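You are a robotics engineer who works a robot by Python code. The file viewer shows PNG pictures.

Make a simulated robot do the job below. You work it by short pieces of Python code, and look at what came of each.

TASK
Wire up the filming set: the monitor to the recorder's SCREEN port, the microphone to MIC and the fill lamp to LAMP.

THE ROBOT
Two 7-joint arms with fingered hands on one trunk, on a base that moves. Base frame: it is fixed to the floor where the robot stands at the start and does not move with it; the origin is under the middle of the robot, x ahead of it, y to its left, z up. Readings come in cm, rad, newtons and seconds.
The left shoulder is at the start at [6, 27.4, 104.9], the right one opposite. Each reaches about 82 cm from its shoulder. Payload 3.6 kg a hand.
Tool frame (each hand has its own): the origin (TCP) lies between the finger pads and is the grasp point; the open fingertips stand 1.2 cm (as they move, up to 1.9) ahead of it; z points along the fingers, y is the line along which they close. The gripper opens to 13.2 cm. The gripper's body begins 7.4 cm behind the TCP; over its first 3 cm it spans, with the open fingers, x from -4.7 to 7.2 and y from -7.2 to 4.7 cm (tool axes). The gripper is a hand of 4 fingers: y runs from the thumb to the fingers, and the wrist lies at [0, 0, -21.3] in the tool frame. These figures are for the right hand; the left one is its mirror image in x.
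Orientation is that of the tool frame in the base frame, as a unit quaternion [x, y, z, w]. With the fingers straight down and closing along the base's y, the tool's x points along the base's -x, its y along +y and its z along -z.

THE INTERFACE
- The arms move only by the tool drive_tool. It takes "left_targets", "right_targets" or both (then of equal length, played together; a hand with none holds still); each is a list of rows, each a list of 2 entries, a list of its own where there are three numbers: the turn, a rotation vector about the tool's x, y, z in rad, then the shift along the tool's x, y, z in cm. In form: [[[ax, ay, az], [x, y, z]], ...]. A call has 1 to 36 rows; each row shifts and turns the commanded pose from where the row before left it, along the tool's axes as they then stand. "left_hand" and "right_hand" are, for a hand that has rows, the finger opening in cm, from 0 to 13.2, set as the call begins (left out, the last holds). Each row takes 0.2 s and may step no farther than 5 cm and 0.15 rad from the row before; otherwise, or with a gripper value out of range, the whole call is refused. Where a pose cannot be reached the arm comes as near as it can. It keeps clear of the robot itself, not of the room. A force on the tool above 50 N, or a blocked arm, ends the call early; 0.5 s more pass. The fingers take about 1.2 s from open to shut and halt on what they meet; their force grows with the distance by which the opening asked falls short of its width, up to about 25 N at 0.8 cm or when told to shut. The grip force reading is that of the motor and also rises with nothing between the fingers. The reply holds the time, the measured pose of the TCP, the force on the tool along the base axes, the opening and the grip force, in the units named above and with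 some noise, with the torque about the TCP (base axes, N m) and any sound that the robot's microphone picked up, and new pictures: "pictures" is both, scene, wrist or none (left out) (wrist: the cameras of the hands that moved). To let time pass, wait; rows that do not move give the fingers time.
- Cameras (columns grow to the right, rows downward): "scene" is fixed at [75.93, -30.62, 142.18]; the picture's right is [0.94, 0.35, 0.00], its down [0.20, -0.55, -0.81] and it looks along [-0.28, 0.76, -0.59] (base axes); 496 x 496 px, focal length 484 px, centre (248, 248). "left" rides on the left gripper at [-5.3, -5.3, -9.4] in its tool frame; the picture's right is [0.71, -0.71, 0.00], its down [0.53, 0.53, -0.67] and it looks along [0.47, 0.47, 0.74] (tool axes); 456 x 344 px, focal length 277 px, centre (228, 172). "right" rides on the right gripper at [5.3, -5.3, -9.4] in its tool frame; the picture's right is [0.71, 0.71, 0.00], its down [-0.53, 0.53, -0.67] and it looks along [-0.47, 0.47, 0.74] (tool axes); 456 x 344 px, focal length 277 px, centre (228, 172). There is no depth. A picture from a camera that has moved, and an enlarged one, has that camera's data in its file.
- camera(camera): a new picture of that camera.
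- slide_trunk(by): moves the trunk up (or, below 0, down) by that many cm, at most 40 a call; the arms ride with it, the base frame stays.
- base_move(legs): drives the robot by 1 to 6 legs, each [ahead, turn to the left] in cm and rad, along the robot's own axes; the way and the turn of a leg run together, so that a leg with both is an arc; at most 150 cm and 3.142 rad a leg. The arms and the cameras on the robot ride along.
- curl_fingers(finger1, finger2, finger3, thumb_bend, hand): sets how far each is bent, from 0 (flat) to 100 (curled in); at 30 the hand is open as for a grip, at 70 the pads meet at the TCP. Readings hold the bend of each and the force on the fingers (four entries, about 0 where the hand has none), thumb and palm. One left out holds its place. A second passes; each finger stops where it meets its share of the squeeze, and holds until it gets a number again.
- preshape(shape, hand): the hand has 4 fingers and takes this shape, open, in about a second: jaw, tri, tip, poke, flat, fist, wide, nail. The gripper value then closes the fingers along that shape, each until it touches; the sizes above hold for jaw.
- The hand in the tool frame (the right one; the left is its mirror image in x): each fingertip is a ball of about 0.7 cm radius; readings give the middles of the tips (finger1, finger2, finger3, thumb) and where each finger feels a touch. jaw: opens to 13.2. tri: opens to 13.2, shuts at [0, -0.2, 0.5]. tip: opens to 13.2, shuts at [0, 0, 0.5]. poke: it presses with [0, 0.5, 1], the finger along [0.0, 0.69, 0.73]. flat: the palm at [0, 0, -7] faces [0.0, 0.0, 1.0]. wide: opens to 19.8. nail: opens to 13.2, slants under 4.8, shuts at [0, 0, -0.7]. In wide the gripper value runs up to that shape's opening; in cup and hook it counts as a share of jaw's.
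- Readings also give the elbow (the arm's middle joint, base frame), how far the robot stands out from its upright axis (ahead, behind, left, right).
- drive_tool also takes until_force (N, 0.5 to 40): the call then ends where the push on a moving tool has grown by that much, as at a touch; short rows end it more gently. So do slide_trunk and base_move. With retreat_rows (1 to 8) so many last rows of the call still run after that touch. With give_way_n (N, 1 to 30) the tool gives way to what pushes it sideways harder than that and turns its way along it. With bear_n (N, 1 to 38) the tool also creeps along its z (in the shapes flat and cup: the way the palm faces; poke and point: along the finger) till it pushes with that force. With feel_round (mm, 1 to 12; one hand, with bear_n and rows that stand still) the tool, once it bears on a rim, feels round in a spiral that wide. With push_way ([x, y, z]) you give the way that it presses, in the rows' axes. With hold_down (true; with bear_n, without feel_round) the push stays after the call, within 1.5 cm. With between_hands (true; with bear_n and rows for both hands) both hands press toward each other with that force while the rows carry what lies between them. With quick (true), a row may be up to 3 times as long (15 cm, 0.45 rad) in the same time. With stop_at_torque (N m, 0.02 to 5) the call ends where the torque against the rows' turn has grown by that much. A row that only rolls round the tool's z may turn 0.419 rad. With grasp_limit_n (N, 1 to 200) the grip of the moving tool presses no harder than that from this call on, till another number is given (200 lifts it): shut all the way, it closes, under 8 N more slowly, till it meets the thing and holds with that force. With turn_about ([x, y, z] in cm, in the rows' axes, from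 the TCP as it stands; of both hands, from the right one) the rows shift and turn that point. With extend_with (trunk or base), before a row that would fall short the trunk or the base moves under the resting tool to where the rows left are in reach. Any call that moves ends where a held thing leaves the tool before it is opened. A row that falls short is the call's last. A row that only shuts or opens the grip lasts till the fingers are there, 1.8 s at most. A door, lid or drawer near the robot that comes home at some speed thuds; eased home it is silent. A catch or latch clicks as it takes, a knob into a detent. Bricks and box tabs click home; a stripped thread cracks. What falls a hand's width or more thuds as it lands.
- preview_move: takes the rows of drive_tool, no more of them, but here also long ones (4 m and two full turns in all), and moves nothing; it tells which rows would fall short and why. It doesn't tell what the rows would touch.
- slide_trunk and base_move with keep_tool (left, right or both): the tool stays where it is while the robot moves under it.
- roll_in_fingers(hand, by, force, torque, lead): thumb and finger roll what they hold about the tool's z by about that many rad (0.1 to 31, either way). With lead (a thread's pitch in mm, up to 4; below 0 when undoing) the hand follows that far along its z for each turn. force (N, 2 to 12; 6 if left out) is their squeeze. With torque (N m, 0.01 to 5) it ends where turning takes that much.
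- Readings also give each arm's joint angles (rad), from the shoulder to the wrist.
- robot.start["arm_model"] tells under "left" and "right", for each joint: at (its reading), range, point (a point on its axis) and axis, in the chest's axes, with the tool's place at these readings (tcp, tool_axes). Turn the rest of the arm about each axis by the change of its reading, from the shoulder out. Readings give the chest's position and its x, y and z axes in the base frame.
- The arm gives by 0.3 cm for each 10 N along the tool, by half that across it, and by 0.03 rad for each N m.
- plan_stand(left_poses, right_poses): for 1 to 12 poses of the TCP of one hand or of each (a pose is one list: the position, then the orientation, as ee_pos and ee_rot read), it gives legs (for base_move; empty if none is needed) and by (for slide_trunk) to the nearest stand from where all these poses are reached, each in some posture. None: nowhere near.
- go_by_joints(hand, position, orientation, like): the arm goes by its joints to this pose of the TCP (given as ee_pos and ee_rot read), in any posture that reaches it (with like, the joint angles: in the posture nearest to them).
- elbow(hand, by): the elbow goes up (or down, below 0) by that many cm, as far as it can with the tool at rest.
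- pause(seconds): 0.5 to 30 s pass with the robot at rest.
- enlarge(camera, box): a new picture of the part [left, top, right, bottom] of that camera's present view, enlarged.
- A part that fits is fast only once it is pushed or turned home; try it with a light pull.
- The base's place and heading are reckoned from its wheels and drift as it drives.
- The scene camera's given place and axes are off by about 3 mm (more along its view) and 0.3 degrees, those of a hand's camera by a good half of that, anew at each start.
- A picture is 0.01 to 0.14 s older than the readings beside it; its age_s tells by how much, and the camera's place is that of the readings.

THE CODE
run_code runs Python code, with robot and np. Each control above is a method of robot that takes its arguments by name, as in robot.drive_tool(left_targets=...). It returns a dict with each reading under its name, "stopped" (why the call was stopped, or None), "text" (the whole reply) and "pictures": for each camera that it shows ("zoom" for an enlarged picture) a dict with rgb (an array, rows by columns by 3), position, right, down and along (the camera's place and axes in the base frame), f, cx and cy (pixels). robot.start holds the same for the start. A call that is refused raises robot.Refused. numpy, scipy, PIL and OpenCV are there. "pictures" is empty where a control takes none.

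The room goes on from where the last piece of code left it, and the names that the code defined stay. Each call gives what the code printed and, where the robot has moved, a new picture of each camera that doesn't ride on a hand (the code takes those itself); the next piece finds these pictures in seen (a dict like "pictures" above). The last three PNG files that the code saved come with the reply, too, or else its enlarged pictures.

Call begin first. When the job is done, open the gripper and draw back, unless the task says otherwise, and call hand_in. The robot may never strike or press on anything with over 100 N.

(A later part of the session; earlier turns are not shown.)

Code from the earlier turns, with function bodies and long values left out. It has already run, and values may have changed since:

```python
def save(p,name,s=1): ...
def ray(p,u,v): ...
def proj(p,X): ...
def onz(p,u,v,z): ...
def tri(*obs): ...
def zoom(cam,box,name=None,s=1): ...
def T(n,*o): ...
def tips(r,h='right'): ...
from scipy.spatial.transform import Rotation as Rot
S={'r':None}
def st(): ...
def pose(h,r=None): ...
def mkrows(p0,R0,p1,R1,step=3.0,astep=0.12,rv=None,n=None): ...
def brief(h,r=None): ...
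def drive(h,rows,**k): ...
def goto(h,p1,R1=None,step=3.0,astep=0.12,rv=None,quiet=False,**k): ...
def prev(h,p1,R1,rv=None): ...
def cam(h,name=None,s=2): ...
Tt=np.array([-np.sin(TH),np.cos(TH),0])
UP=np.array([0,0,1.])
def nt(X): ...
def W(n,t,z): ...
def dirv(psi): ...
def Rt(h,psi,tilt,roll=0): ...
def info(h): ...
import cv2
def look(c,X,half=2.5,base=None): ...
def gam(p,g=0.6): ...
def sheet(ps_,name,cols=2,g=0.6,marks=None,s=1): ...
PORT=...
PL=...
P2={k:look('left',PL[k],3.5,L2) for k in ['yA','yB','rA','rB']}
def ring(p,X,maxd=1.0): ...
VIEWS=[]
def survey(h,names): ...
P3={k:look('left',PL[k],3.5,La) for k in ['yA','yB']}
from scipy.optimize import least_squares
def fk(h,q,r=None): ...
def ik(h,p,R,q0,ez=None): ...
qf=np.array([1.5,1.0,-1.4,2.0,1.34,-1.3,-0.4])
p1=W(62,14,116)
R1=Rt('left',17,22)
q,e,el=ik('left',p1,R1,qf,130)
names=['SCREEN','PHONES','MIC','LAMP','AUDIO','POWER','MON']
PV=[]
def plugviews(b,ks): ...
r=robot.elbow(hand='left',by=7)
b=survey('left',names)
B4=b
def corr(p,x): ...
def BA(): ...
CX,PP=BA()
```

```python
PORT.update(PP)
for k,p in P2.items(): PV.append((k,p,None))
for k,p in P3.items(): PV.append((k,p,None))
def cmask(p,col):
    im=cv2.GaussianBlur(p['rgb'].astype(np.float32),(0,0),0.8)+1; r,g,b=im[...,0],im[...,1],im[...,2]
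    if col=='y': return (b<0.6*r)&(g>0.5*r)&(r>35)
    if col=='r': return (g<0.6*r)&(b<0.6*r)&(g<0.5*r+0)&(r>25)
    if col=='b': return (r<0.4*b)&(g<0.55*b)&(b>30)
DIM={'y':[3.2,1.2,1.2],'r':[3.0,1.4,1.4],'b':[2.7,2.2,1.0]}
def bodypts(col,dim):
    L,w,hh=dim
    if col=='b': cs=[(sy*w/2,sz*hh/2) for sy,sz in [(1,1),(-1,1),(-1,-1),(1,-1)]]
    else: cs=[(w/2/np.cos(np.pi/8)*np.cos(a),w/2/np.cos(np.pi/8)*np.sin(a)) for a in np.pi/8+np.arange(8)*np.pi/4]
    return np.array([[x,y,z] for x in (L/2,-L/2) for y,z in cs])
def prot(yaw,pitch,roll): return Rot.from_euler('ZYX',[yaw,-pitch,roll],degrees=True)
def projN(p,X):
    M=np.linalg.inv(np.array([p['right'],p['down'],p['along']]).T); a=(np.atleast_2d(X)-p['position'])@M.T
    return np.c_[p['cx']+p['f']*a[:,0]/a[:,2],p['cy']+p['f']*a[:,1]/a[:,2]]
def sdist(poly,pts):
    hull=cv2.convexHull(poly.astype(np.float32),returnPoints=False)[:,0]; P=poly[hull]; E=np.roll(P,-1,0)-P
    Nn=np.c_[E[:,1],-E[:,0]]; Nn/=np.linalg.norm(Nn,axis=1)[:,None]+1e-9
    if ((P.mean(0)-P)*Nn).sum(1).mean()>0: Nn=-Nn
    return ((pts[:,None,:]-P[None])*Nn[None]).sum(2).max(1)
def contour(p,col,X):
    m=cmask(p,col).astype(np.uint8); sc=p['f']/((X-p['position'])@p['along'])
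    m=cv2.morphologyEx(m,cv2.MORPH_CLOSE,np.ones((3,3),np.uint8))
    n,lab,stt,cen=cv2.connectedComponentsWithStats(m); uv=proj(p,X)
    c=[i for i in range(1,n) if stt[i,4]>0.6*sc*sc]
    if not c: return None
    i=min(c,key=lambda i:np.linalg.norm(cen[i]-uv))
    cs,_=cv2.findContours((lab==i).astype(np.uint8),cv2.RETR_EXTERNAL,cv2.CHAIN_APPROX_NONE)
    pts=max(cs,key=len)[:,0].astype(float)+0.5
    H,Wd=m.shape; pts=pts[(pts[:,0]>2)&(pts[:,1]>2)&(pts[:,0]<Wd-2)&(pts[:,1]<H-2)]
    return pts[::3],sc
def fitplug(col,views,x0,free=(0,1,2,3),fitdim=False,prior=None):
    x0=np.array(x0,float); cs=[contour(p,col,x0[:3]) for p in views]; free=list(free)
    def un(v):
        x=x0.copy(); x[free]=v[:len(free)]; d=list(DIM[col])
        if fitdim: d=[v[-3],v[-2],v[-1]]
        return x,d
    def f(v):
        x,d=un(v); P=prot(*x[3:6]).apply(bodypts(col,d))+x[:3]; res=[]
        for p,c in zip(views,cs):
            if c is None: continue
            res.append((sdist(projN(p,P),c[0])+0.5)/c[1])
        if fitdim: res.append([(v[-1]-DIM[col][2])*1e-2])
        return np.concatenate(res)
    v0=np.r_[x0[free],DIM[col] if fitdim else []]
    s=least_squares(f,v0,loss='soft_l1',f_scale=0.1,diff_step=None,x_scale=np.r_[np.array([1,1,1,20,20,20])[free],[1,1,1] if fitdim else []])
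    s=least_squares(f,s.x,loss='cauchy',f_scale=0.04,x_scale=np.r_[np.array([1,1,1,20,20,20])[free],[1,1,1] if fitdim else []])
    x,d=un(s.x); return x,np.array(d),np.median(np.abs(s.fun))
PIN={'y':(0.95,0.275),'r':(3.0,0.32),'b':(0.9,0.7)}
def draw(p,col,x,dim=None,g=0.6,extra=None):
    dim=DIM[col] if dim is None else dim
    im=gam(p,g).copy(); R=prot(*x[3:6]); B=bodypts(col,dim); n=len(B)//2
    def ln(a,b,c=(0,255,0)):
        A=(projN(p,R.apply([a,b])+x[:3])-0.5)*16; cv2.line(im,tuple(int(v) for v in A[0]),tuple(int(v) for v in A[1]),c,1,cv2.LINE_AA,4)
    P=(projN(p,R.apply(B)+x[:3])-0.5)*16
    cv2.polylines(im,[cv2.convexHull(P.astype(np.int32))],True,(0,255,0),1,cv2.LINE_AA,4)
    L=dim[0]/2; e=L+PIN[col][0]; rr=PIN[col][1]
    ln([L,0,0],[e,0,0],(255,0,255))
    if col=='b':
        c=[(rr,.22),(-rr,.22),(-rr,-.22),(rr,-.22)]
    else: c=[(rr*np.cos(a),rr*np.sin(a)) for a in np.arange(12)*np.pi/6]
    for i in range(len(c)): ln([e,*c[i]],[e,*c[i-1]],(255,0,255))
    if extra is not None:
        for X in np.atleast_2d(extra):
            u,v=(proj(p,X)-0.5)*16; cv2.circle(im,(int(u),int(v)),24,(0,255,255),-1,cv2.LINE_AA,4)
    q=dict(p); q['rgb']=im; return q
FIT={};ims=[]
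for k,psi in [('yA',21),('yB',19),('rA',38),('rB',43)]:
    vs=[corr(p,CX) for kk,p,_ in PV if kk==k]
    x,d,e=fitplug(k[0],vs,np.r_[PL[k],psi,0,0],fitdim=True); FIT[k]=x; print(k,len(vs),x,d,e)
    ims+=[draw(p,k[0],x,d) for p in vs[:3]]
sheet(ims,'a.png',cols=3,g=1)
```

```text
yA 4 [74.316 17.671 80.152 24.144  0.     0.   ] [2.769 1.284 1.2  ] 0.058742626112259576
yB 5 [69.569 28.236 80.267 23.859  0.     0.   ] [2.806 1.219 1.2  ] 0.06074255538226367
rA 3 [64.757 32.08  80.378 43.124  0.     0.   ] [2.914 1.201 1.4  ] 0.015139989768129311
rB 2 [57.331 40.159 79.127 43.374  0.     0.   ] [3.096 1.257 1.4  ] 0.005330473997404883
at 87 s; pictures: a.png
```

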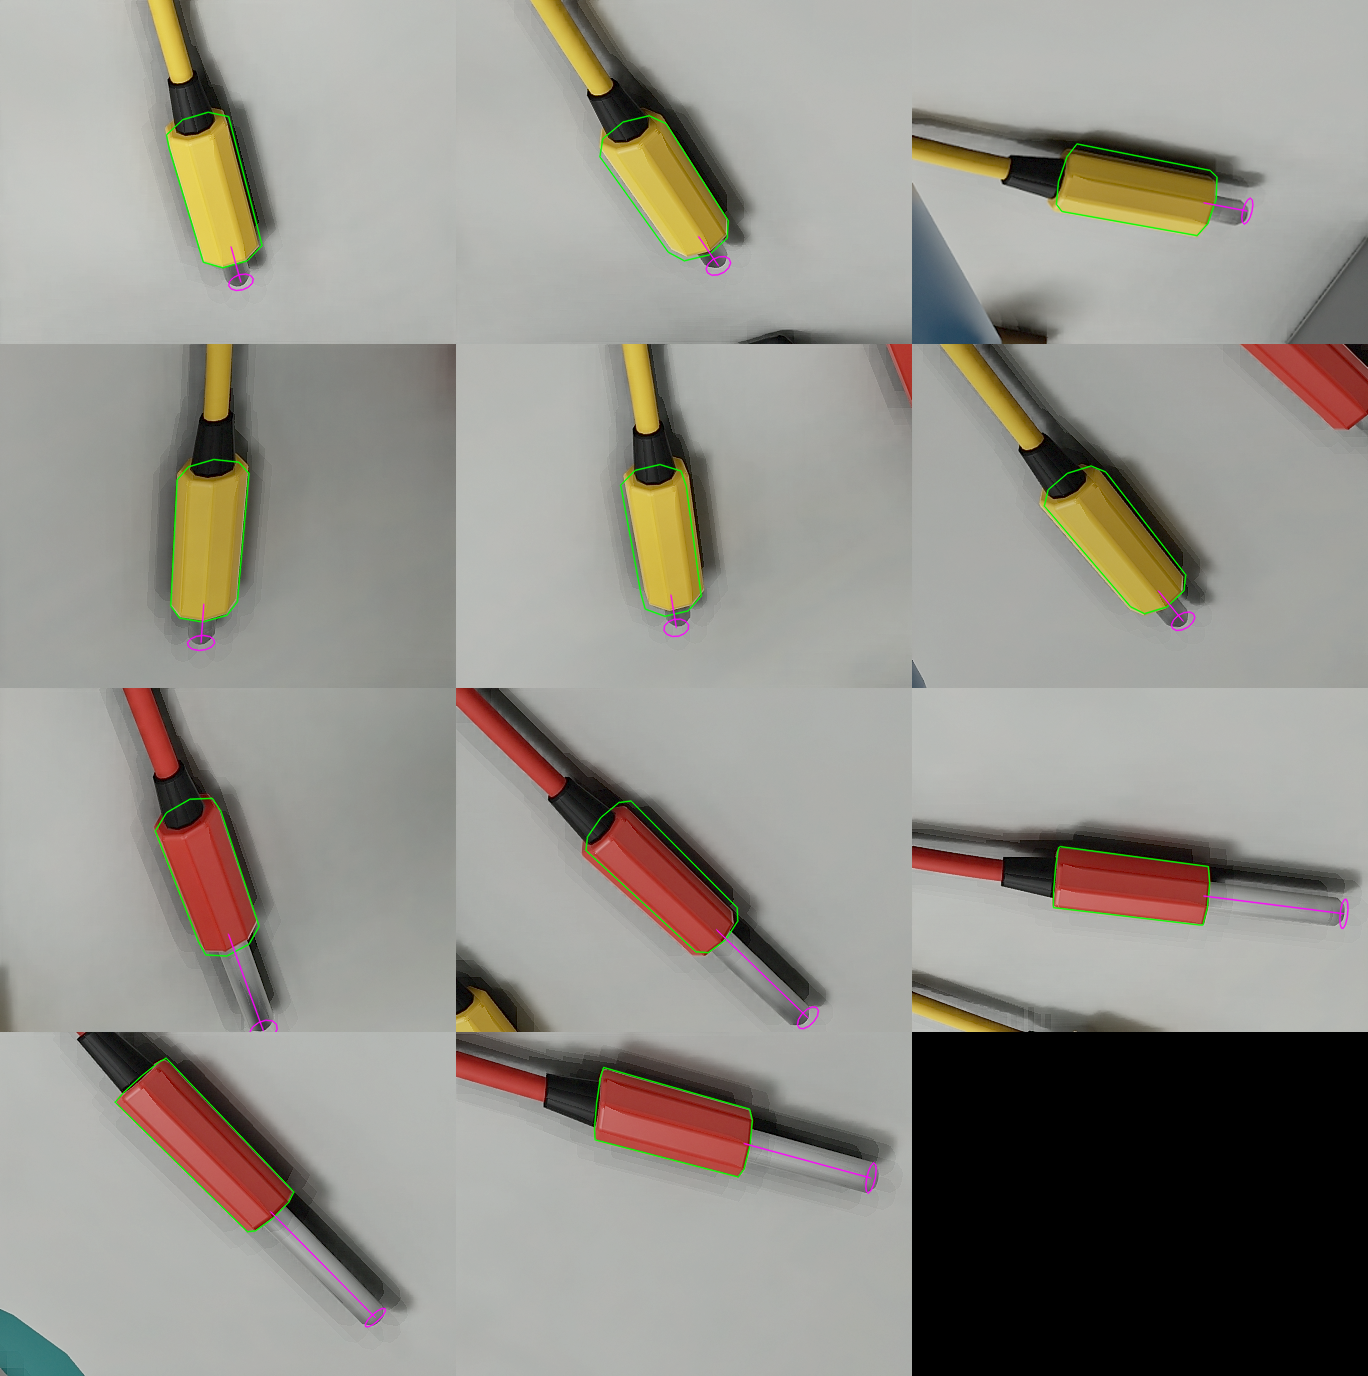

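```python
DIM['y']=[2.95,1.2,1.2];DIM['r']=[2.95,1.2,1.2]
st(); goto('left',W(62,8,100),Rt('left',17,0)); info('left')
ims=[]
Pc=pose('left')[0]+[0,0,4]
r=robot.preshape(shape='poke',hand='left'); r=st(); tips(r,'left'); ims.append(look('scene',Pc,9))
r=robot.curl_fingers(finger2=55,thumb_bend=55,hand='left'); r=st(); tips(r,'left'); ims.append(look('scene',Pc,9)); ims.append(cam('left'))
r=robot.preshape(shape='fist',hand='left'); r=st(); tips(r,'left'); ims.append(look('scene',Pc,9))
r=robot.curl_fingers(finger2=55,thumb_bend=55,hand='left'); r=st(); tips(r,'left'); ims.append(look('scene',Pc,9)); ims.append(cam('left'))
sheet(ims,'a.png',cols=3,g=0.8)
```

```text
left pos [57.29 25.73 99.98] x [ 0.956  0.295 -0.004] z [-0.004 -0.001 -1.   ] F [-0.2, 0.6, 0.1] w 19.57 ff [0.0, 0.0, 0.0, 0.0, 0.0, 0.0] stop None
   err [ 0.34 -0.05 -0.02] 0.005
left nt [62.31  7.86 99.98] elbow [ 51.8  32.8 132.2] q [1.963, 0.955, -1.815, 1.99, 1.925, -1.155, -0.304]
poke 0.0 [77.0, 77.0, 77.0, 90.0] [[-1.9, 0.0, -2.7], [-0.0, 2.0, -2.7], [1.9, -0.1, -2.7], [-0.0, 0.0, 0.5]] [0.1, 0.1, 0.1, 0.1, 0.1, 0.1]
fingers 3.4 [77.0, 70.0, 77.0, 38.0] [[-1.9, 0.0, -2.7], [-0.0, 1.8, -0.8], [1.9, -0.1, -2.7], [-0.0, -3.2, 0.4]] [0.0, 0.0, 0.0, 0.1, 0.1, 0.0]
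fist 0.01 [77.0, 76.0, 78.0, 98.0] [[-0.4, -0.1, -1.1], [0.0, 0.6, -1.1], [0.4, 0.1, -1.1], [-0.0, 0.7, -2.1]] [0.0, 0.1, 0.0, 0.0, 0.0, 0.0]
fingers 0.01 [92.0, 55.0, 91.0, 100.0] [[-0.8, -0.1, -3.6], [-0.1, 3.2, 0.4], [0.6, 0.0, -3.4], [-0.1, -0.8, -4.0]] [0.1, 0.1, 0.0, 0.0, 0.0, 0.1]
at 97 s; pictures: scene, a.png
```

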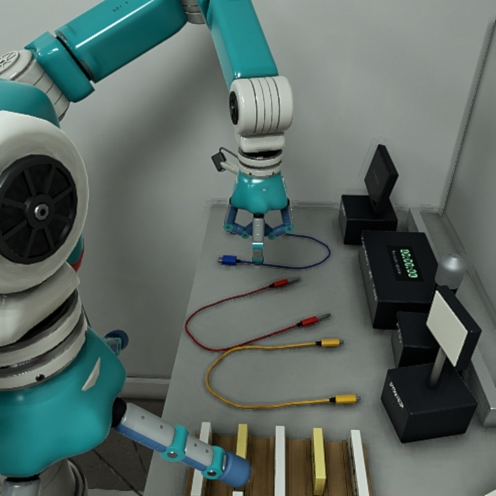

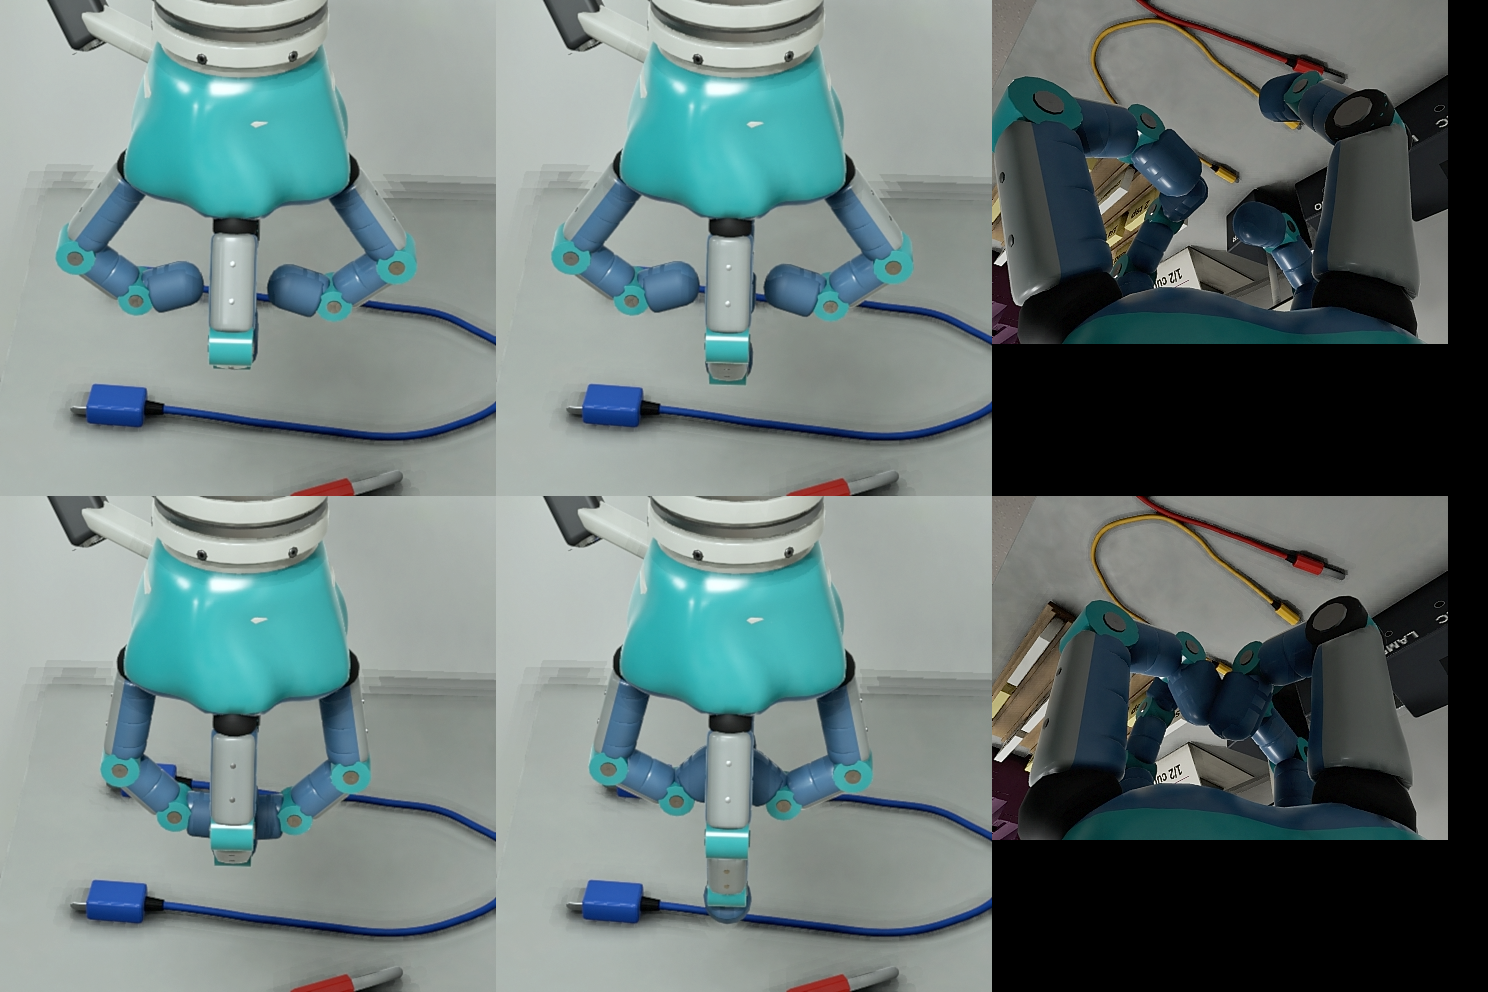

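```python
r=robot.preshape(shape='jaw',hand='left'); r=st(); tips(r,'left')
r=robot.preshape(shape='poke',hand='left'); r=st(); tips(r,'left')
for b in [50,50,50,55,60,60,64,67,70,70,60]:
    r=robot.curl_fingers(finger2=b,thumb_bend=b,hand='left'); r=st(); print(b,end=' '); tips(r,'left')
ims=[look('scene',Pc,9),cam('left')]
sheet(ims,'a.png',cols=2,g=0.8)
```

```text
jaw 13.18 [30.0, 30.0, 30.0, 30.0] [[-7.2, -0.0, 0.5], [0.0, 7.3, 0.6], [7.2, -0.0, 0.5], [0.0, -7.3, 0.4]] [0.0, 0.0, 0.0, 0.0, 0.0, 0.1]
poke 0.0 [77.0, 76.0, 76.0, 90.0] [[-2.0, 0.1, -2.8], [0.1, 1.8, -2.7], [2.0, 0.0, -2.6], [0.0, 0.0, 0.5]] [0.0, 0.0, 0.0, 0.0, 0.1, 0.0]
50 fingers 3.86 [77.0, 65.0, 76.0, 38.0] [[-1.9, -0.0, -2.7], [-0.0, 2.4, -0.8], [2.0, 0.0, -2.6], [-0.0, -3.9, 0.6]] [0.0, 0.0, 0.0, 0.1, 0.1, 0.0]
50 fingers 3.96 [77.0, 50.0, 76.0, 50.0] [[-1.9, -0.0, -2.7], [-0.0, 3.9, 0.5], [2.0, 0.0, -2.6], [0.0, -4.0, 0.4]] [0.0, 0.0, 0.0, 0.0, 0.0, 0.0]
50 fingers 3.95 [77.0, 50.0, 76.0, 49.0] [[-1.9, -0.0, -2.7], [-0.0, 3.9, 0.5], [2.0, 0.0, -2.6], [0.0, -4.0, 0.4]] [0.0, 0.0, 0.0, 0.1, 0.0, 0.1]
55 fingers 3.43 [77.0, 55.0, 76.0, 54.0] [[-1.9, -0.0, -2.7], [0.0, 3.2, 0.5], [2.0, 0.0, -2.6], [-0.0, -3.2, 0.4]] [0.1, 0.1, 0.0, 0.0, 0.1, 0.0]
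60 fingers 2.52 [77.0, 60.0, 76.0, 61.0] [[-1.9, -0.0, -2.7], [0.1, 2.4, 0.5], [2.0, 0.0, -2.6], [-0.0, -2.0, 0.2]] [0.0, 0.0, 0.1, 0.1, 0.1, 0.0]
60 fingers 2.52 [77.0, 60.0, 76.0, 61.0] [[-1.9, -0.0, -2.7], [0.1, 2.4, 0.5], [2.0, 0.0, -2.6], [-0.0, -2.0, 0.2]] [0.0, 0.1, 0.0, 0.0, 0.0, 0.0]
64 fingers 2.27 [77.0, 64.0, 76.0, 64.0] [[-1.9, -0.0, -2.7], [0.0, 1.8, 0.5], [2.0, 0.0, -2.6], [0.0, -1.4, 0.3]] [0.0, 0.0, 0.0, 0.1, 0.0, 0.0]
67 fingers 2.15 [77.0, 67.0, 76.0, 70.0] [[-1.9, -0.0, -2.7], [-0.0, 1.2, 0.5], [2.0, 0.0, -2.6], [0.0, -0.9, 0.2]] [0.0, 0.1, 0.1, 0.0, 0.1, 0.0]
70 fingers 2.09 [77.0, 69.0, 76.0, 73.0] [[-1.9, -0.0, -2.7], [-0.0, 0.7, 0.6], [2.0, 0.0, -2.6], [-0.0, -0.4, 0.2]] [0.0, 0.1, 0.0, 0.0, 0.1, 0.0]
70 fingers 2.09 [77.0, 69.0, 76.0, 73.0] [[-1.9, -0.0, -2.7], [-0.0, 0.7, 0.6], [2.0, 0.0, -2.6], [-0.0, -0.4, 0.2]] [0.0, 0.0, 0.0, 0.0, 0.1, 0.1]
60 fingers 2.56 [77.0, 60.0, 76.0, 61.0] [[-1.9, -0.0, -2.7], [0.0, 2.3, 0.5], [2.0, 0.0, -2.6], [-0.0, -1.9, 0.3]] [0.0, 0.0, 0.1, 0.0, 0.0, 0.0]
at 117 s; pictures: scene, a.png
```

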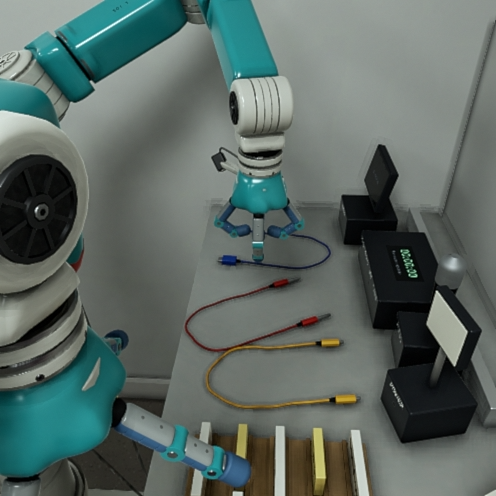

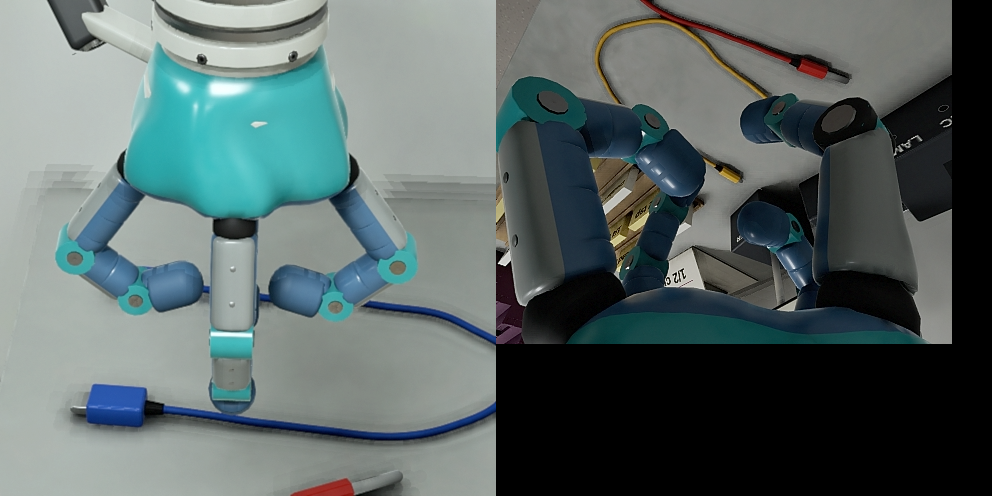

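```python
st(); goto('left',W(60,12,108),Rt('left',17,10)); info('left')
r=robot.base_move(legs=[[-17,0],[0,-0.4],[20.5,0],[0,0.4]]); S['r']=r
print(r['stopped'],r['robot x, y, heading'],nt(r['chest position'])); info('left'); info('right')
```

```text
left pos [ 53.69  29.02 107.76] x [0.941 0.289 0.177] z [ 0.17   0.05  -0.984] F [-0.4, 0.0, -0.2] w 2.56 ff [0.0, 0.0, 0.0, 0.1, 0.1, 0.0] stop None
   err [-0.18  0.   -0.24] 0.004
left nt [ 59.83  12.05 107.76] elbow [ 45.2  37.8 136.1] q [2.152, 1.213, -1.801, 2.222, 1.881, -1.206, -0.251]
None [27.87, -9.02, 0.265] [ 25.033 -16.866 116.28 ]
left nt [ 62.87   2.36 107.77] elbow [ 48.6  28.5 136.1] q [2.15, 1.211, -1.798, 2.218, 1.881, -1.21, -0.253]
right nt [ 53.59 -45.51 111.95] elbow [ 40.2 -71.2 129.9] q [1.773, 1.529, -1.208, 2.325, 2.108, -1.627, -0.361]
at 125 s; pictures: scene
```

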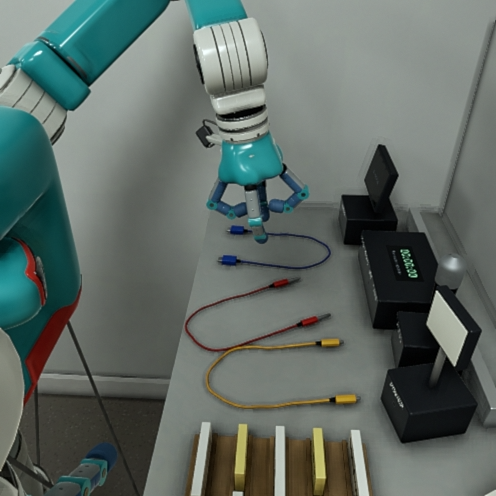

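```python
OLD=dict(PORT); OLDV=VIEWS; VIEWS=[]; PV=[]
robot.preshape(shape='wide',hand='left'); st()
Bs=[]
for i,(pp,psi,tl) in enumerate([(W(70,0,95),55,15),(W(70,14,93),50,15),(W(70,30,93),45,15),(W(69,38,94),55,15),(W(69,26,94),90,12)]):
    goto('left',pp,Rt('left',psi,tl),quiet=True); st(); info('left')
    b=survey('left',names); Bs.append(b)
    if S['r']['left_elbow']@Tt>44: break
CX2,PP=BA()
sheet(Bs,'a.png',g=0.7)
```

```text
left nt [69.98 -0.1  95.04] elbow [ 57.2  19.2 131.1] q [1.946, 0.813, -1.963, 1.944, 1.593, -1.107, 0.567]
[('MIC', np.float64(0.76), np.float64(0.35)), ('LAMP', np.float64(0.67), np.float64(0.27)), ('AUDIO', np.float64(0.62), np.float64(0.36)), ('POWER', np.float64(0.54), np.float64(0.25))]
left nt [69.84 14.04 92.94] elbow [ 51.1  30.2 130. ] q [1.892, 1.203, -2.124, 2.063, 1.436, -0.979, 0.25]
[('SCREEN', np.float64(0.83), np.float64(0.76)), ('PHONES', np.float64(0.69), np.float64(0.38)), ('MIC', np.float64(0.64), np.float64(0.37)), ('LAMP', np.float64(0.57), np.float64(0.29)), ('AUDIO', np.float64(0.54), np.float64(0.39))]
left nt [70.33 30.11 93.02] elbow [ 42.5  37.5 127.9] q [1.808, 1.56, -2.161, 1.888, 1.51, -0.909, -0.4]
[('SCREEN', np.float64(0.48), np.float64(0.74)), ('PHONES', np.float64(0.45), np.float64(0.36)), ('MIC', np.float64(0.41), np.float64(0.35)), ('LAMP', np.float64(0.35), np.float64(0.27)), ('MON', np.float64(0.64), np.float64(0.74))]
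left nt [68.9  37.94 93.69] elbow [ 39.   39.  127.4] q [1.773, 1.682, -2.145, 1.773, 1.574, -0.935, -0.482]
[('SCREEN', np.float64(0.46), np.float64(0.74)), ('PHONES', np.float64(0.49), np.float64(0.37)), ('MON', np.float64(0.57), np.float64(0.69))]
left nt [69.04 26.06 94.1 ] elbow [ 46.1  35.2 128.6] q [1.838, 1.429, -2.107, 1.894, 1.606, -1.131, 0.476]
[('SCREEN', np.float64(0.55), np.float64(0.66)), ('PHONES', np.float64(0.5), np.float64(0.36)), ('MIC', np.float64(0.46), np.float64(0.4)), ('MON', np.float64(0.57), np.float64(0.52))]
cam [-0.13  -0.012 -0.037 -0.002 -0.003 -0.005] rms 0.02238063886043668 0.056168056445539516
SCREEN [70.25  52.592 83.907] [82.557 29.755 83.907]
PHONES [71.768 47.629 83.934] [82.558 24.565 83.934]
MIC [73.223 42.625 84.023] [82.486 19.354 84.023]
LAMP [74.729 37.663 84.056] [82.476 14.168 84.056]
AUDIO [79.914 29.519 84.045] [85.053  4.864 84.045]
MON [64.035 63.827 83.795] [79.898 42.316 83.795]
at 138 s; pictures: scene, a.png
```

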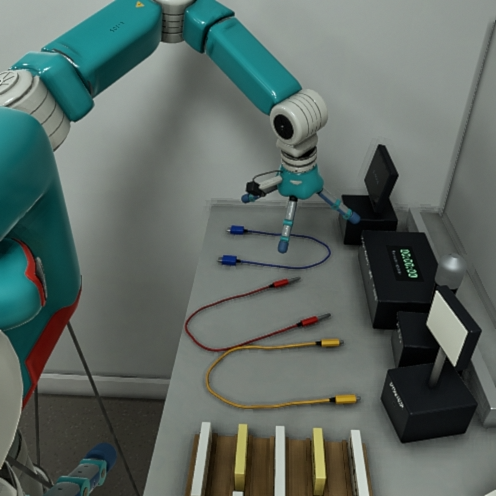

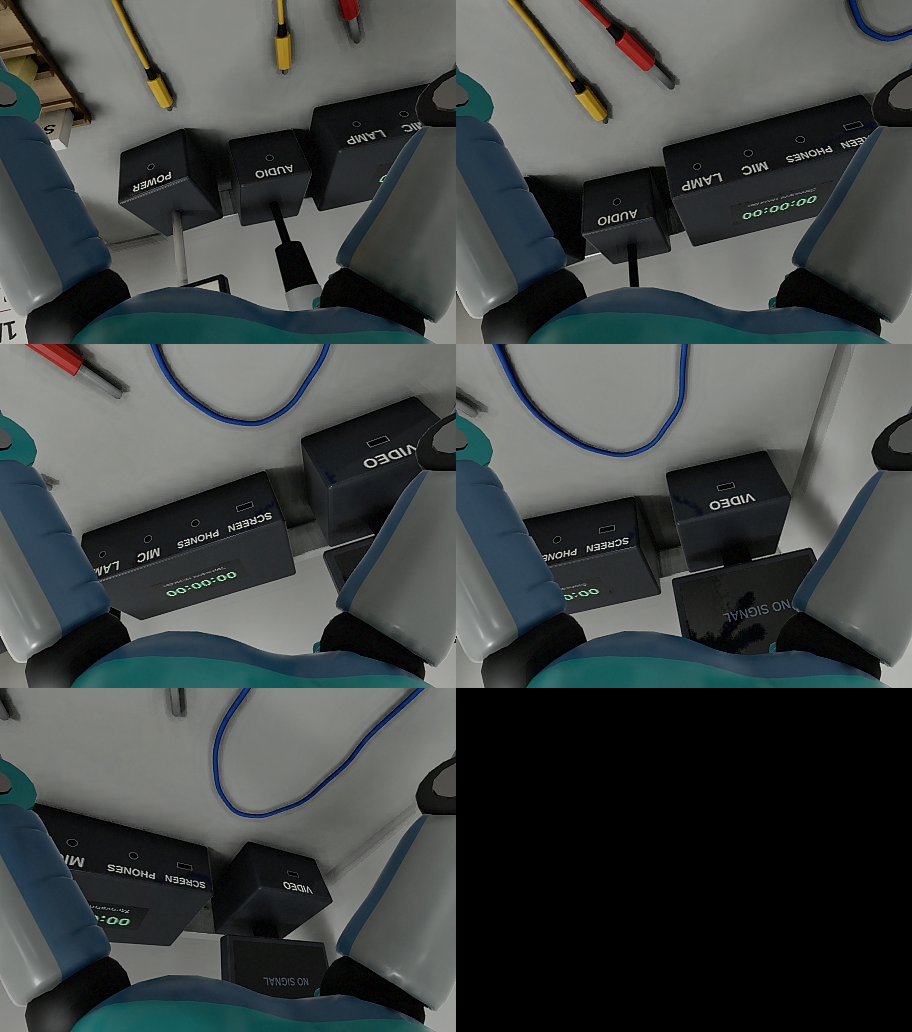

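```python
PORT.update(PP); PORT['POWER']=OLD['POWER']+PP['AUDIO']-OLD['AUDIO']
def turnto(h,p1,psi1,tilt1,psi0,tilt0,step=3.0,astep=0.13,roll0=0,roll1=0,quiet=False,**k):
    p0,R0=pose(h)
    n=int(max(1,np.ceil(np.linalg.norm(p1-p0)/step),np.ceil(np.radians(np.hypot(psi1-psi0,tilt1-tilt0))/astep)))
    E=Rt(h,psi0,tilt0,roll0).inv()*R0
    rows=[];pp,RR=p0,R0
    for i in range(1,n+1):
        s=i/n; pi=p0+(p1-p0)*s; Ri=Rt(h,psi0+(psi1-psi0)*s,tilt0+(tilt1-tilt0)*s,roll0+(roll1-roll0)*s)*Rot.from_rotvec(E.as_rotvec()*(1-s))
        rows.append([(RR.inv()*Ri).as_rotvec().tolist(),RR.inv().apply(pi-pp).tolist()]); pp,RR=pi,Ri
    r=drive(h,rows,**k); stp=r['stopped']; st()
    if not quiet:
        p,R=pose(h); print('stop',stp,'err',(p-p1).round(2),round((R.inv()*RR).magnitude(),3),'F',S['r'][h+'_mean force']); info(h)
turnto('left',W(62,30,94),197,10,90,12)
b=cam('left'); plugviews(b,['bA','bB']); Bs=[b]
turnto('left',W(60,38,90),180,15,197,10)
b=cam('left'); plugviews(b,['bA','bB']); Bs.append(b)
turnto('left',W(57,28,90),190,0,180,15)
b=cam('left'); plugviews(b,['bA','bB']); Bs.append(b)
sheet(Bs,'a.png',g=0.7)
sheet([p for k,p,_ in PV],'b.png',cols=3)
```

```text
stop None err [ 0.12  0.08 -0.09] 0.003 F [0.03, 0.12, 0.17]
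left nt [62.14 30.04 93.91] elbow [ 41.4  38.  128.1] q [1.815, 1.606, -2.145, 1.834, 1.901, -1.234, 1.965]
stop None err [-0.18  0.22  0.19] 0.004 F [-0.16, 0.37, -0.04]
left nt [59.89 38.26 90.19] elbow [ 41.2  38.9 126.5] q [1.667, 1.623, -2.159, 1.672, 1.852, -1.234, 1.492]
stop None err [-0.08 -0.24 -0.05] 0.004 F [-0.05, 0.14, 0.05]
left nt [56.85 27.79 89.95] elbow [ 35.8  40.  126.7] q [1.688, 1.796, -2.112, 2.178, 1.573, -1.014, 2.094]
at 146 s; pictures: scene, a.png, b.png
```

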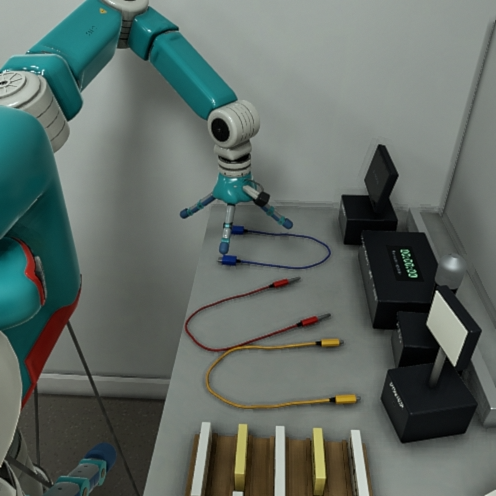

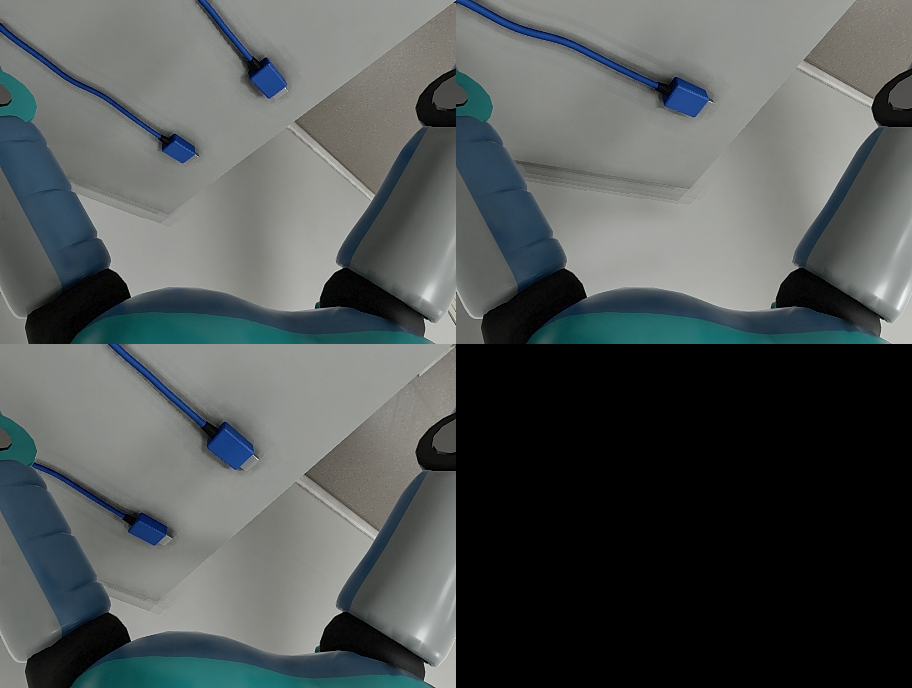

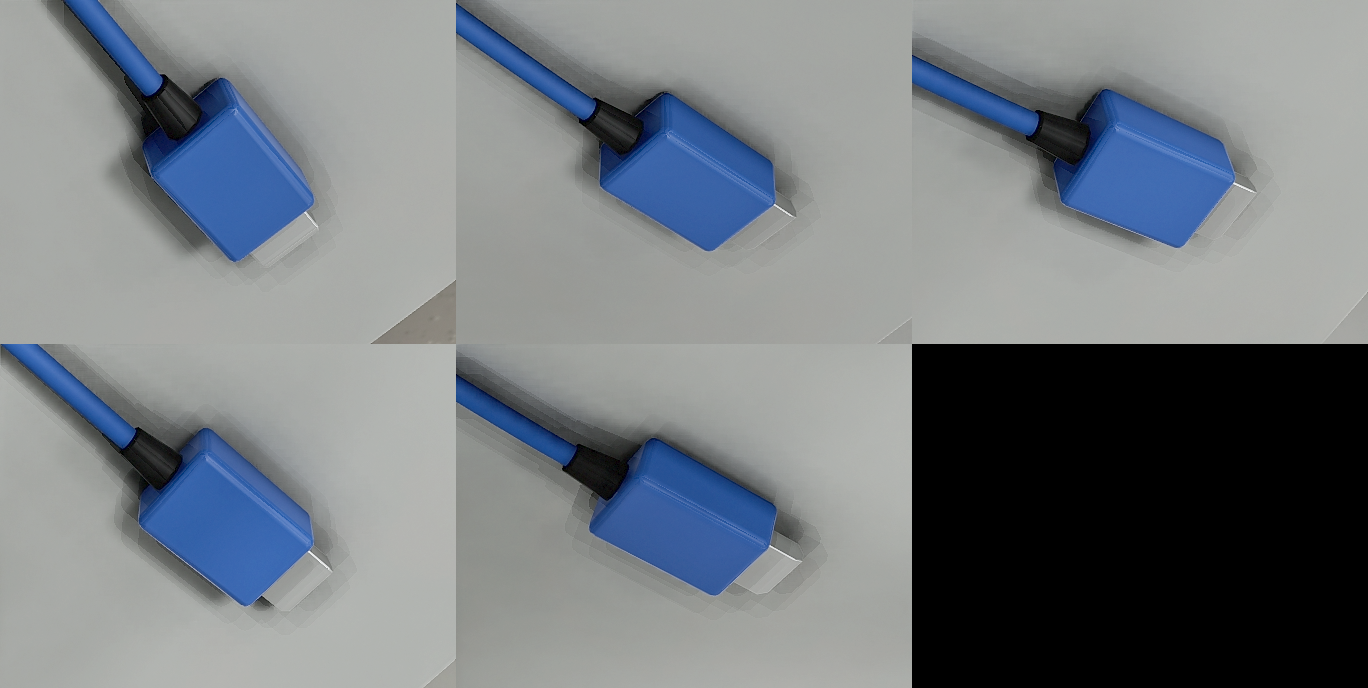

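```python
CX=np.array([-0.07,-0.08,0.03,-0.001,-0.0015,-0.003])
ims=[]
for k in ['bA','bB']:
    vs=[corr(p,CX) for kk,p,_ in PV if kk==k]
    x,d,e=fitplug('b',vs,np.r_[PL[k][:2],80.3,197,0,0],fitdim=True); FIT[k]=x; print(k,len(vs),x,nt(x[:3]),d,e)
    ims+=[draw(p,'b',x,d) for p in vs[:3]]
sheet(ims,'a.png',cols=3,g=1)
for k in ['SCREEN','MON']:
    for h,kk,z,uv,p,R in VIEWS:
        if kk==k:
            c=ring(z,PORT[k])[3][:,0].astype(float)+0.5
            zz=corr(z,CX); pts=[]
            nn=dirv(17.3)
            for u,v in c:
                o,d=ray(zz,u,v); X=o+d*((PORT[k]-o)@nn)/(d@nn); pts.append([(X-PORT[k])@np.cross(UP,nn),X[2]-PORT[k][2]])
            rc=cv2.minAreaRect(np.array(pts,np.float32)*100); print(k,np.round(rc[0]),np.round(rc[1]),round(rc[2],1))
```

```text
bA 2 [ 44.139  44.456  80.079 193.212   0.      0.   ] [55.208 29.609 80.079] [2.87  2.015 1.155] 0.019626353957718525
bB 3 [ 41.545  55.908  80.175 193.267   0.      0.   ] [56.076 41.318 80.175] [2.871 2.044 1.109] 0.013690346908843232
SCREEN [10.  2.] [154.  60.] 0.1
SCREEN [ 7. -8.] [157.  61.] 0.0
SCREEN [ 16. -12.] [156.  60.] 0.1
SCREEN [ 12. -17.] [ 61. 157.] 90.0
MON [ 9. -4.] [ 61. 158.] 89.0
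MON [12. -5.] [ 61. 157.] 89.1
MON [ 19. -14.] [ 61. 161.] 88.9
at 146 s; pictures: a.png
```

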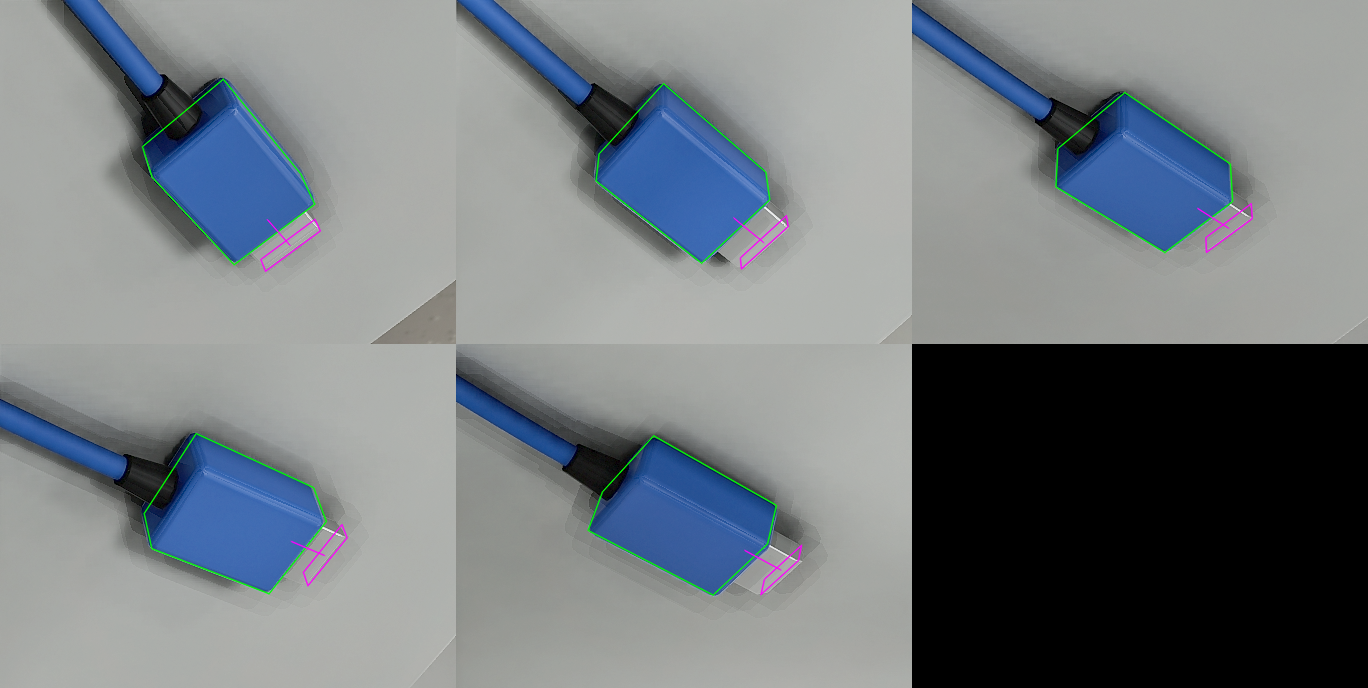

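```python
DIM['b']=[2.9,2.03,1.14]; PIN['b']=(0.92,0.7)
H='left'; PZ=np.array([0,0,0.45])
def hook(b2=57,bt=57):
    robot.preshape(shape='poke',hand=H); robot.pause(seconds=0.5)
    for i in range(2): r=robot.curl_fingers(finger2=50,thumb_bend=50,hand=H)
    r=robot.curl_fingers(finger2=b2,thumb_bend=bt,hand=H); tips(st(),H)
def tcp_for(X,R): return np.array(X,float)-R.apply(PZ)
def pinchpt():
    p,R=pose(H); return p+R.apply(PZ)
def fine(p1,R1,n=2,**k):
    for i in range(n):
        st(); p,R=pose(H)
        if np.linalg.norm(p-p1)<0.05 and (R.inv()*R1).magnitude()<0.006: break
        goto(H,p1,R1,quiet=True,**k)
    st()
turnto(H,W(58,38,92),193,25,190,0)
hook(57,56)
x=FIT['bB']; R1=Rt(H,x[3],25)
fine(tcp_for(x[:3]+[0,0,3],R1),R1); brief(H); info(H)
b=cam(H); z=corr(look(H,x[:3],3.5,b),CX); zs=look('scene',x[:3]+[0,0,2],7)
sheet([b,draw(z,'b',x,g=1),zs],'a.png',cols=3,g=0.7)
```

```text
stop None err [0.04 0.2  0.02] 0.002 F [-0.33, 0.2, -0.18]
left nt [58.1  38.18 92.02] elbow [ 42.   38.5 126.4] q [1.679, 1.576, -2.169, 1.578, 1.969, -1.428, 1.628]
fingers 2.88 [76.0, 56.0, 77.0, 57.0] [[-1.9, 0.0, -2.7], [-0.0, 3.0, 0.5], [1.9, -0.0, -2.7], [0.1, -2.6, 0.4]] [0.1, 0.0, 0.0, 0.0, 0.1, 0.1]
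left pos [41.93 55.96 83.54] x [-0.884 -0.206  0.42 ] z [-0.41  -0.092 -0.907] F [0.19, -0.05, 0.01] w 2.88 ff [0.1, 0.0, 0.0, 0.0, 0.0, 0.0] stop None
left nt [56.46 41.26 83.54] elbow [ 43.6  38.2 122.4] q [1.415, 1.499, -2.135, 1.457, 1.972, -1.229, 1.536]
at 158 s; pictures: scene, a.png
```

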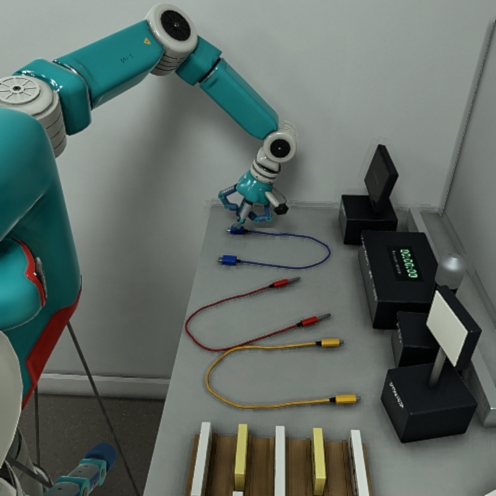

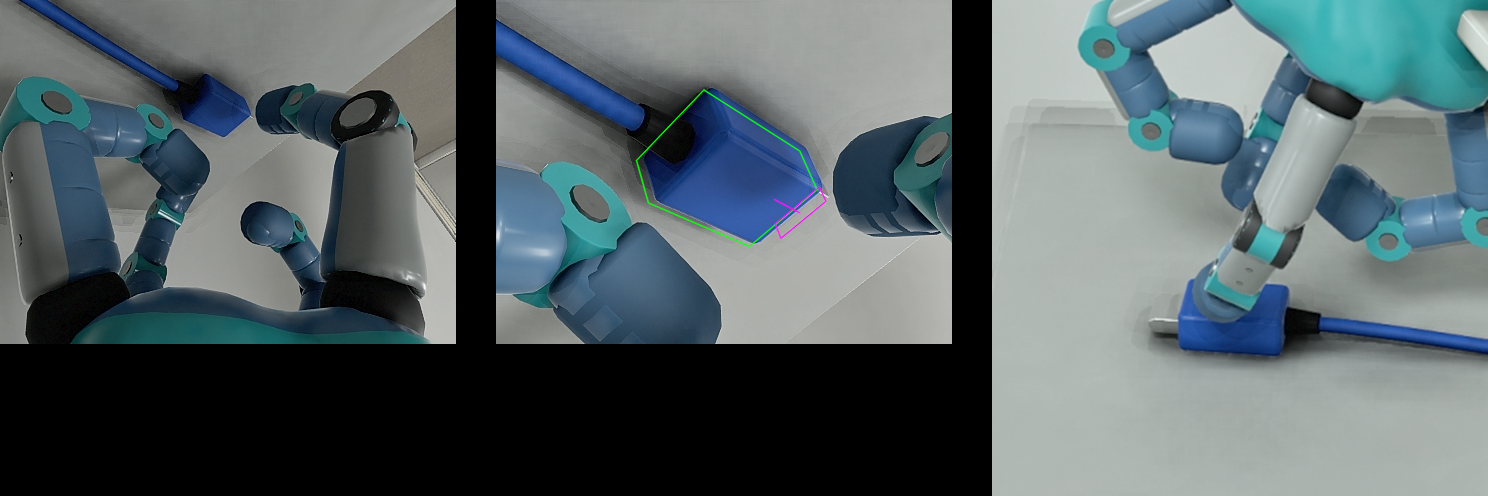

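```python
x2,_,e=fitplug('b',[z],x,free=(0,1,3)); print(x2,e)
def wmove(d,n=None,step=0.5,h=None,**k):
    h=h or H; p,R=pose(h); d=np.array(d,float)
    n=n or int(max(1,np.ceil(np.linalg.norm(d)/step)))
    return drive(h,[[[0,0,0],R.inv().apply(d/n).tolist()]]*n,**k)
r=robot.curl_fingers(finger2=60,thumb_bend=58,hand=H); tips(st(),H)
wmove(np.r_[x2[:2]-x[:2],-1.8]); st(); print(pinchpt())
r=wmove([0,0,-1.6],step=0.15,until_force=2.5); print(r['stopped']); st(); brief(H); print(pinchpt()); tips(S['r'],H)
print([l for l in S['r']['text'].split('\n') if 'touch' in l])
b=cam(H); z=corr(look(H,x[:3],3.5,b),CX); zs=look('scene',x[:3]+[0,0,1],6)
sheet([b,draw(z,'b',x2,g=1),zs],'a.png',cols=3,g=0.7)
```

```text
[ 41.489  55.759  80.175 193.113   0.      0.   ] 0.009173534290379301
fingers 2.81 [76.0, 60.0, 77.0, 58.0] [[-1.9, 0.0, -2.7], [-0.0, 2.4, 0.5], [1.9, -0.0, -2.7], [0.0, -2.4, 0.3]] [0.0, 0.0, 0.0, 0.2, 0.0, 0.0]
[41.685 55.719 81.202]
stopped in row 4 (left hand): the force on the tool changed by as much as was asked; the commanded pose now lies on the row's line, as far along as the tool got
left pos [41.87 55.93 81.46] x [-0.885 -0.206  0.418] z [-0.408 -0.09  -0.908] F [0.28, -0.48, 2.78] w 2.81 ff [0.0, 3.1, 0.0, 0.1, 0.0, 0.0] stop None
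[41.686 55.89  81.051]
fingers 2.81 [76.0, 60.0, 77.0, 58.0] [[-1.9, 0.0, -2.7], [-0.0, 2.3, 0.6], [1.9, -0.0, -2.7], [0.0, -2.4, 0.3]] [0.0, 3.1, 0.0, 0.1, 0.0, 0.0]
['left_touch: [-, [-0.38, 2.35, 1.26], -, -]']
at 163 s; pictures: scene, a.png
```

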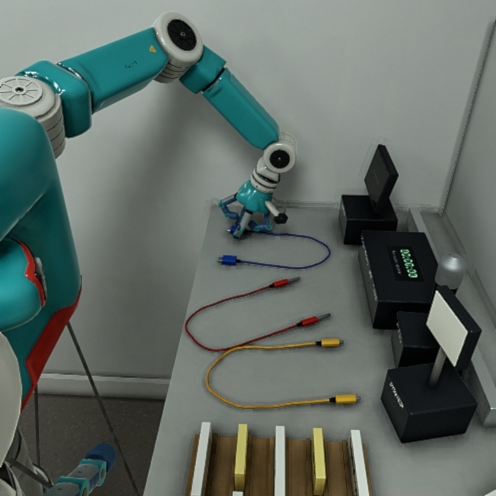

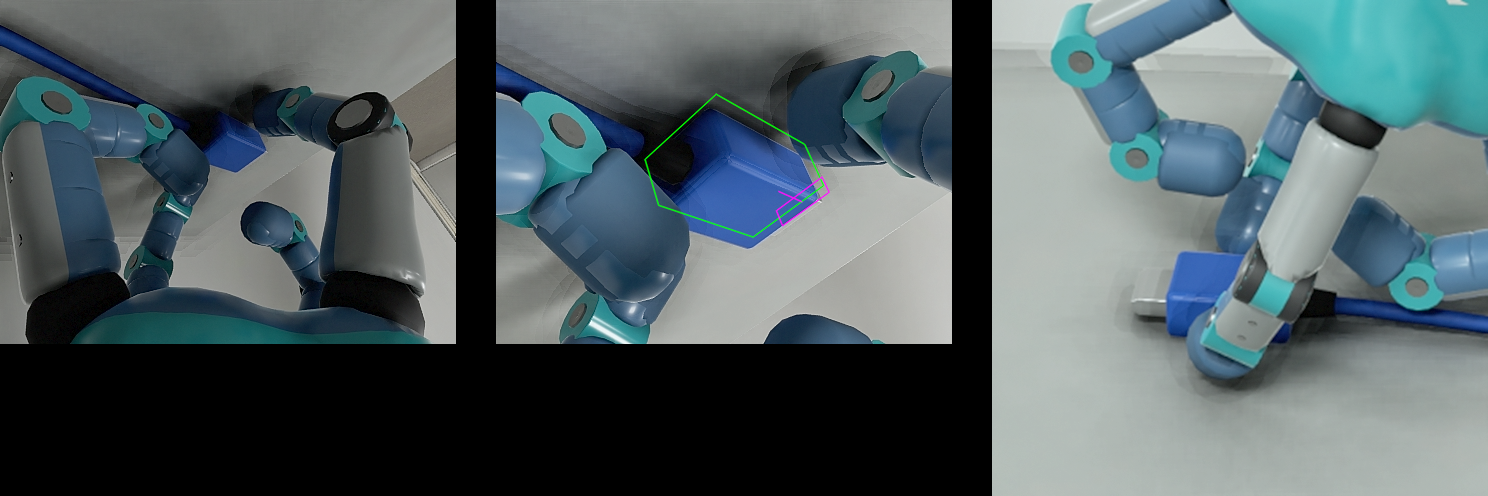

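```python
def intool(x):
    p,R=pose(H); Rp=R.inv()*prot(*x[3:6])
    return R.inv().apply(x[:3]-p), Rp.apply([1,0,0])
x3,_,e=fitplug('b',[z],x2+[0,0,0.5,0,0,0],free=(0,1,2,3)); print(x3,e,intool(x3))
x4,_,e=fitplug('b',[z],np.r_[x2[:2],80.75,x2[3:]],free=(0,1,3)); print(x4,e,intool(x4))
xs,_,e=fitplug('b',[zs],np.r_[x2[:2],80.2,x2[3:]],free=(0,1,3)); print('scene',xs,e)
p,R=pose(H)
tp=[p+R.apply(v) for v in S['r']['left_fingertips']]
print(np.array(tp))
print(R.inv().apply(b['position']-p))
sheet([draw(b,'b',x3,g=1,extra=tp),draw(z,'b',x3,g=1,extra=tp),draw(zs,'b',x3,g=1,extra=tp)],'a.png',cols=3,g=0.6)
```

```text
[ 41.272  55.971  80.265 192.358   0.      0.   ] 0.017566514902148733 (array([0.021, 0.169, 1.326]), array([0.908, 0.011, 0.418]))
[ 41.988  55.566  80.75  177.569   0.      0.   ] 0.10325691255851989 (array([-0.326, -0.385,  0.63 ]), array([0.875, 0.266, 0.404]))
scene [ 41.638  55.23   80.2   192.036   0.      0.   ] 0.025678257083126196
[[44.692 56.573 83.133]
 [41.131 58.153 80.967]
 [41.303 55.774 84.68 ]
 [42.273 53.561 81.194]]
[-5.452 -5.345 -9.295]
at 163 s; pictures: a.png
```

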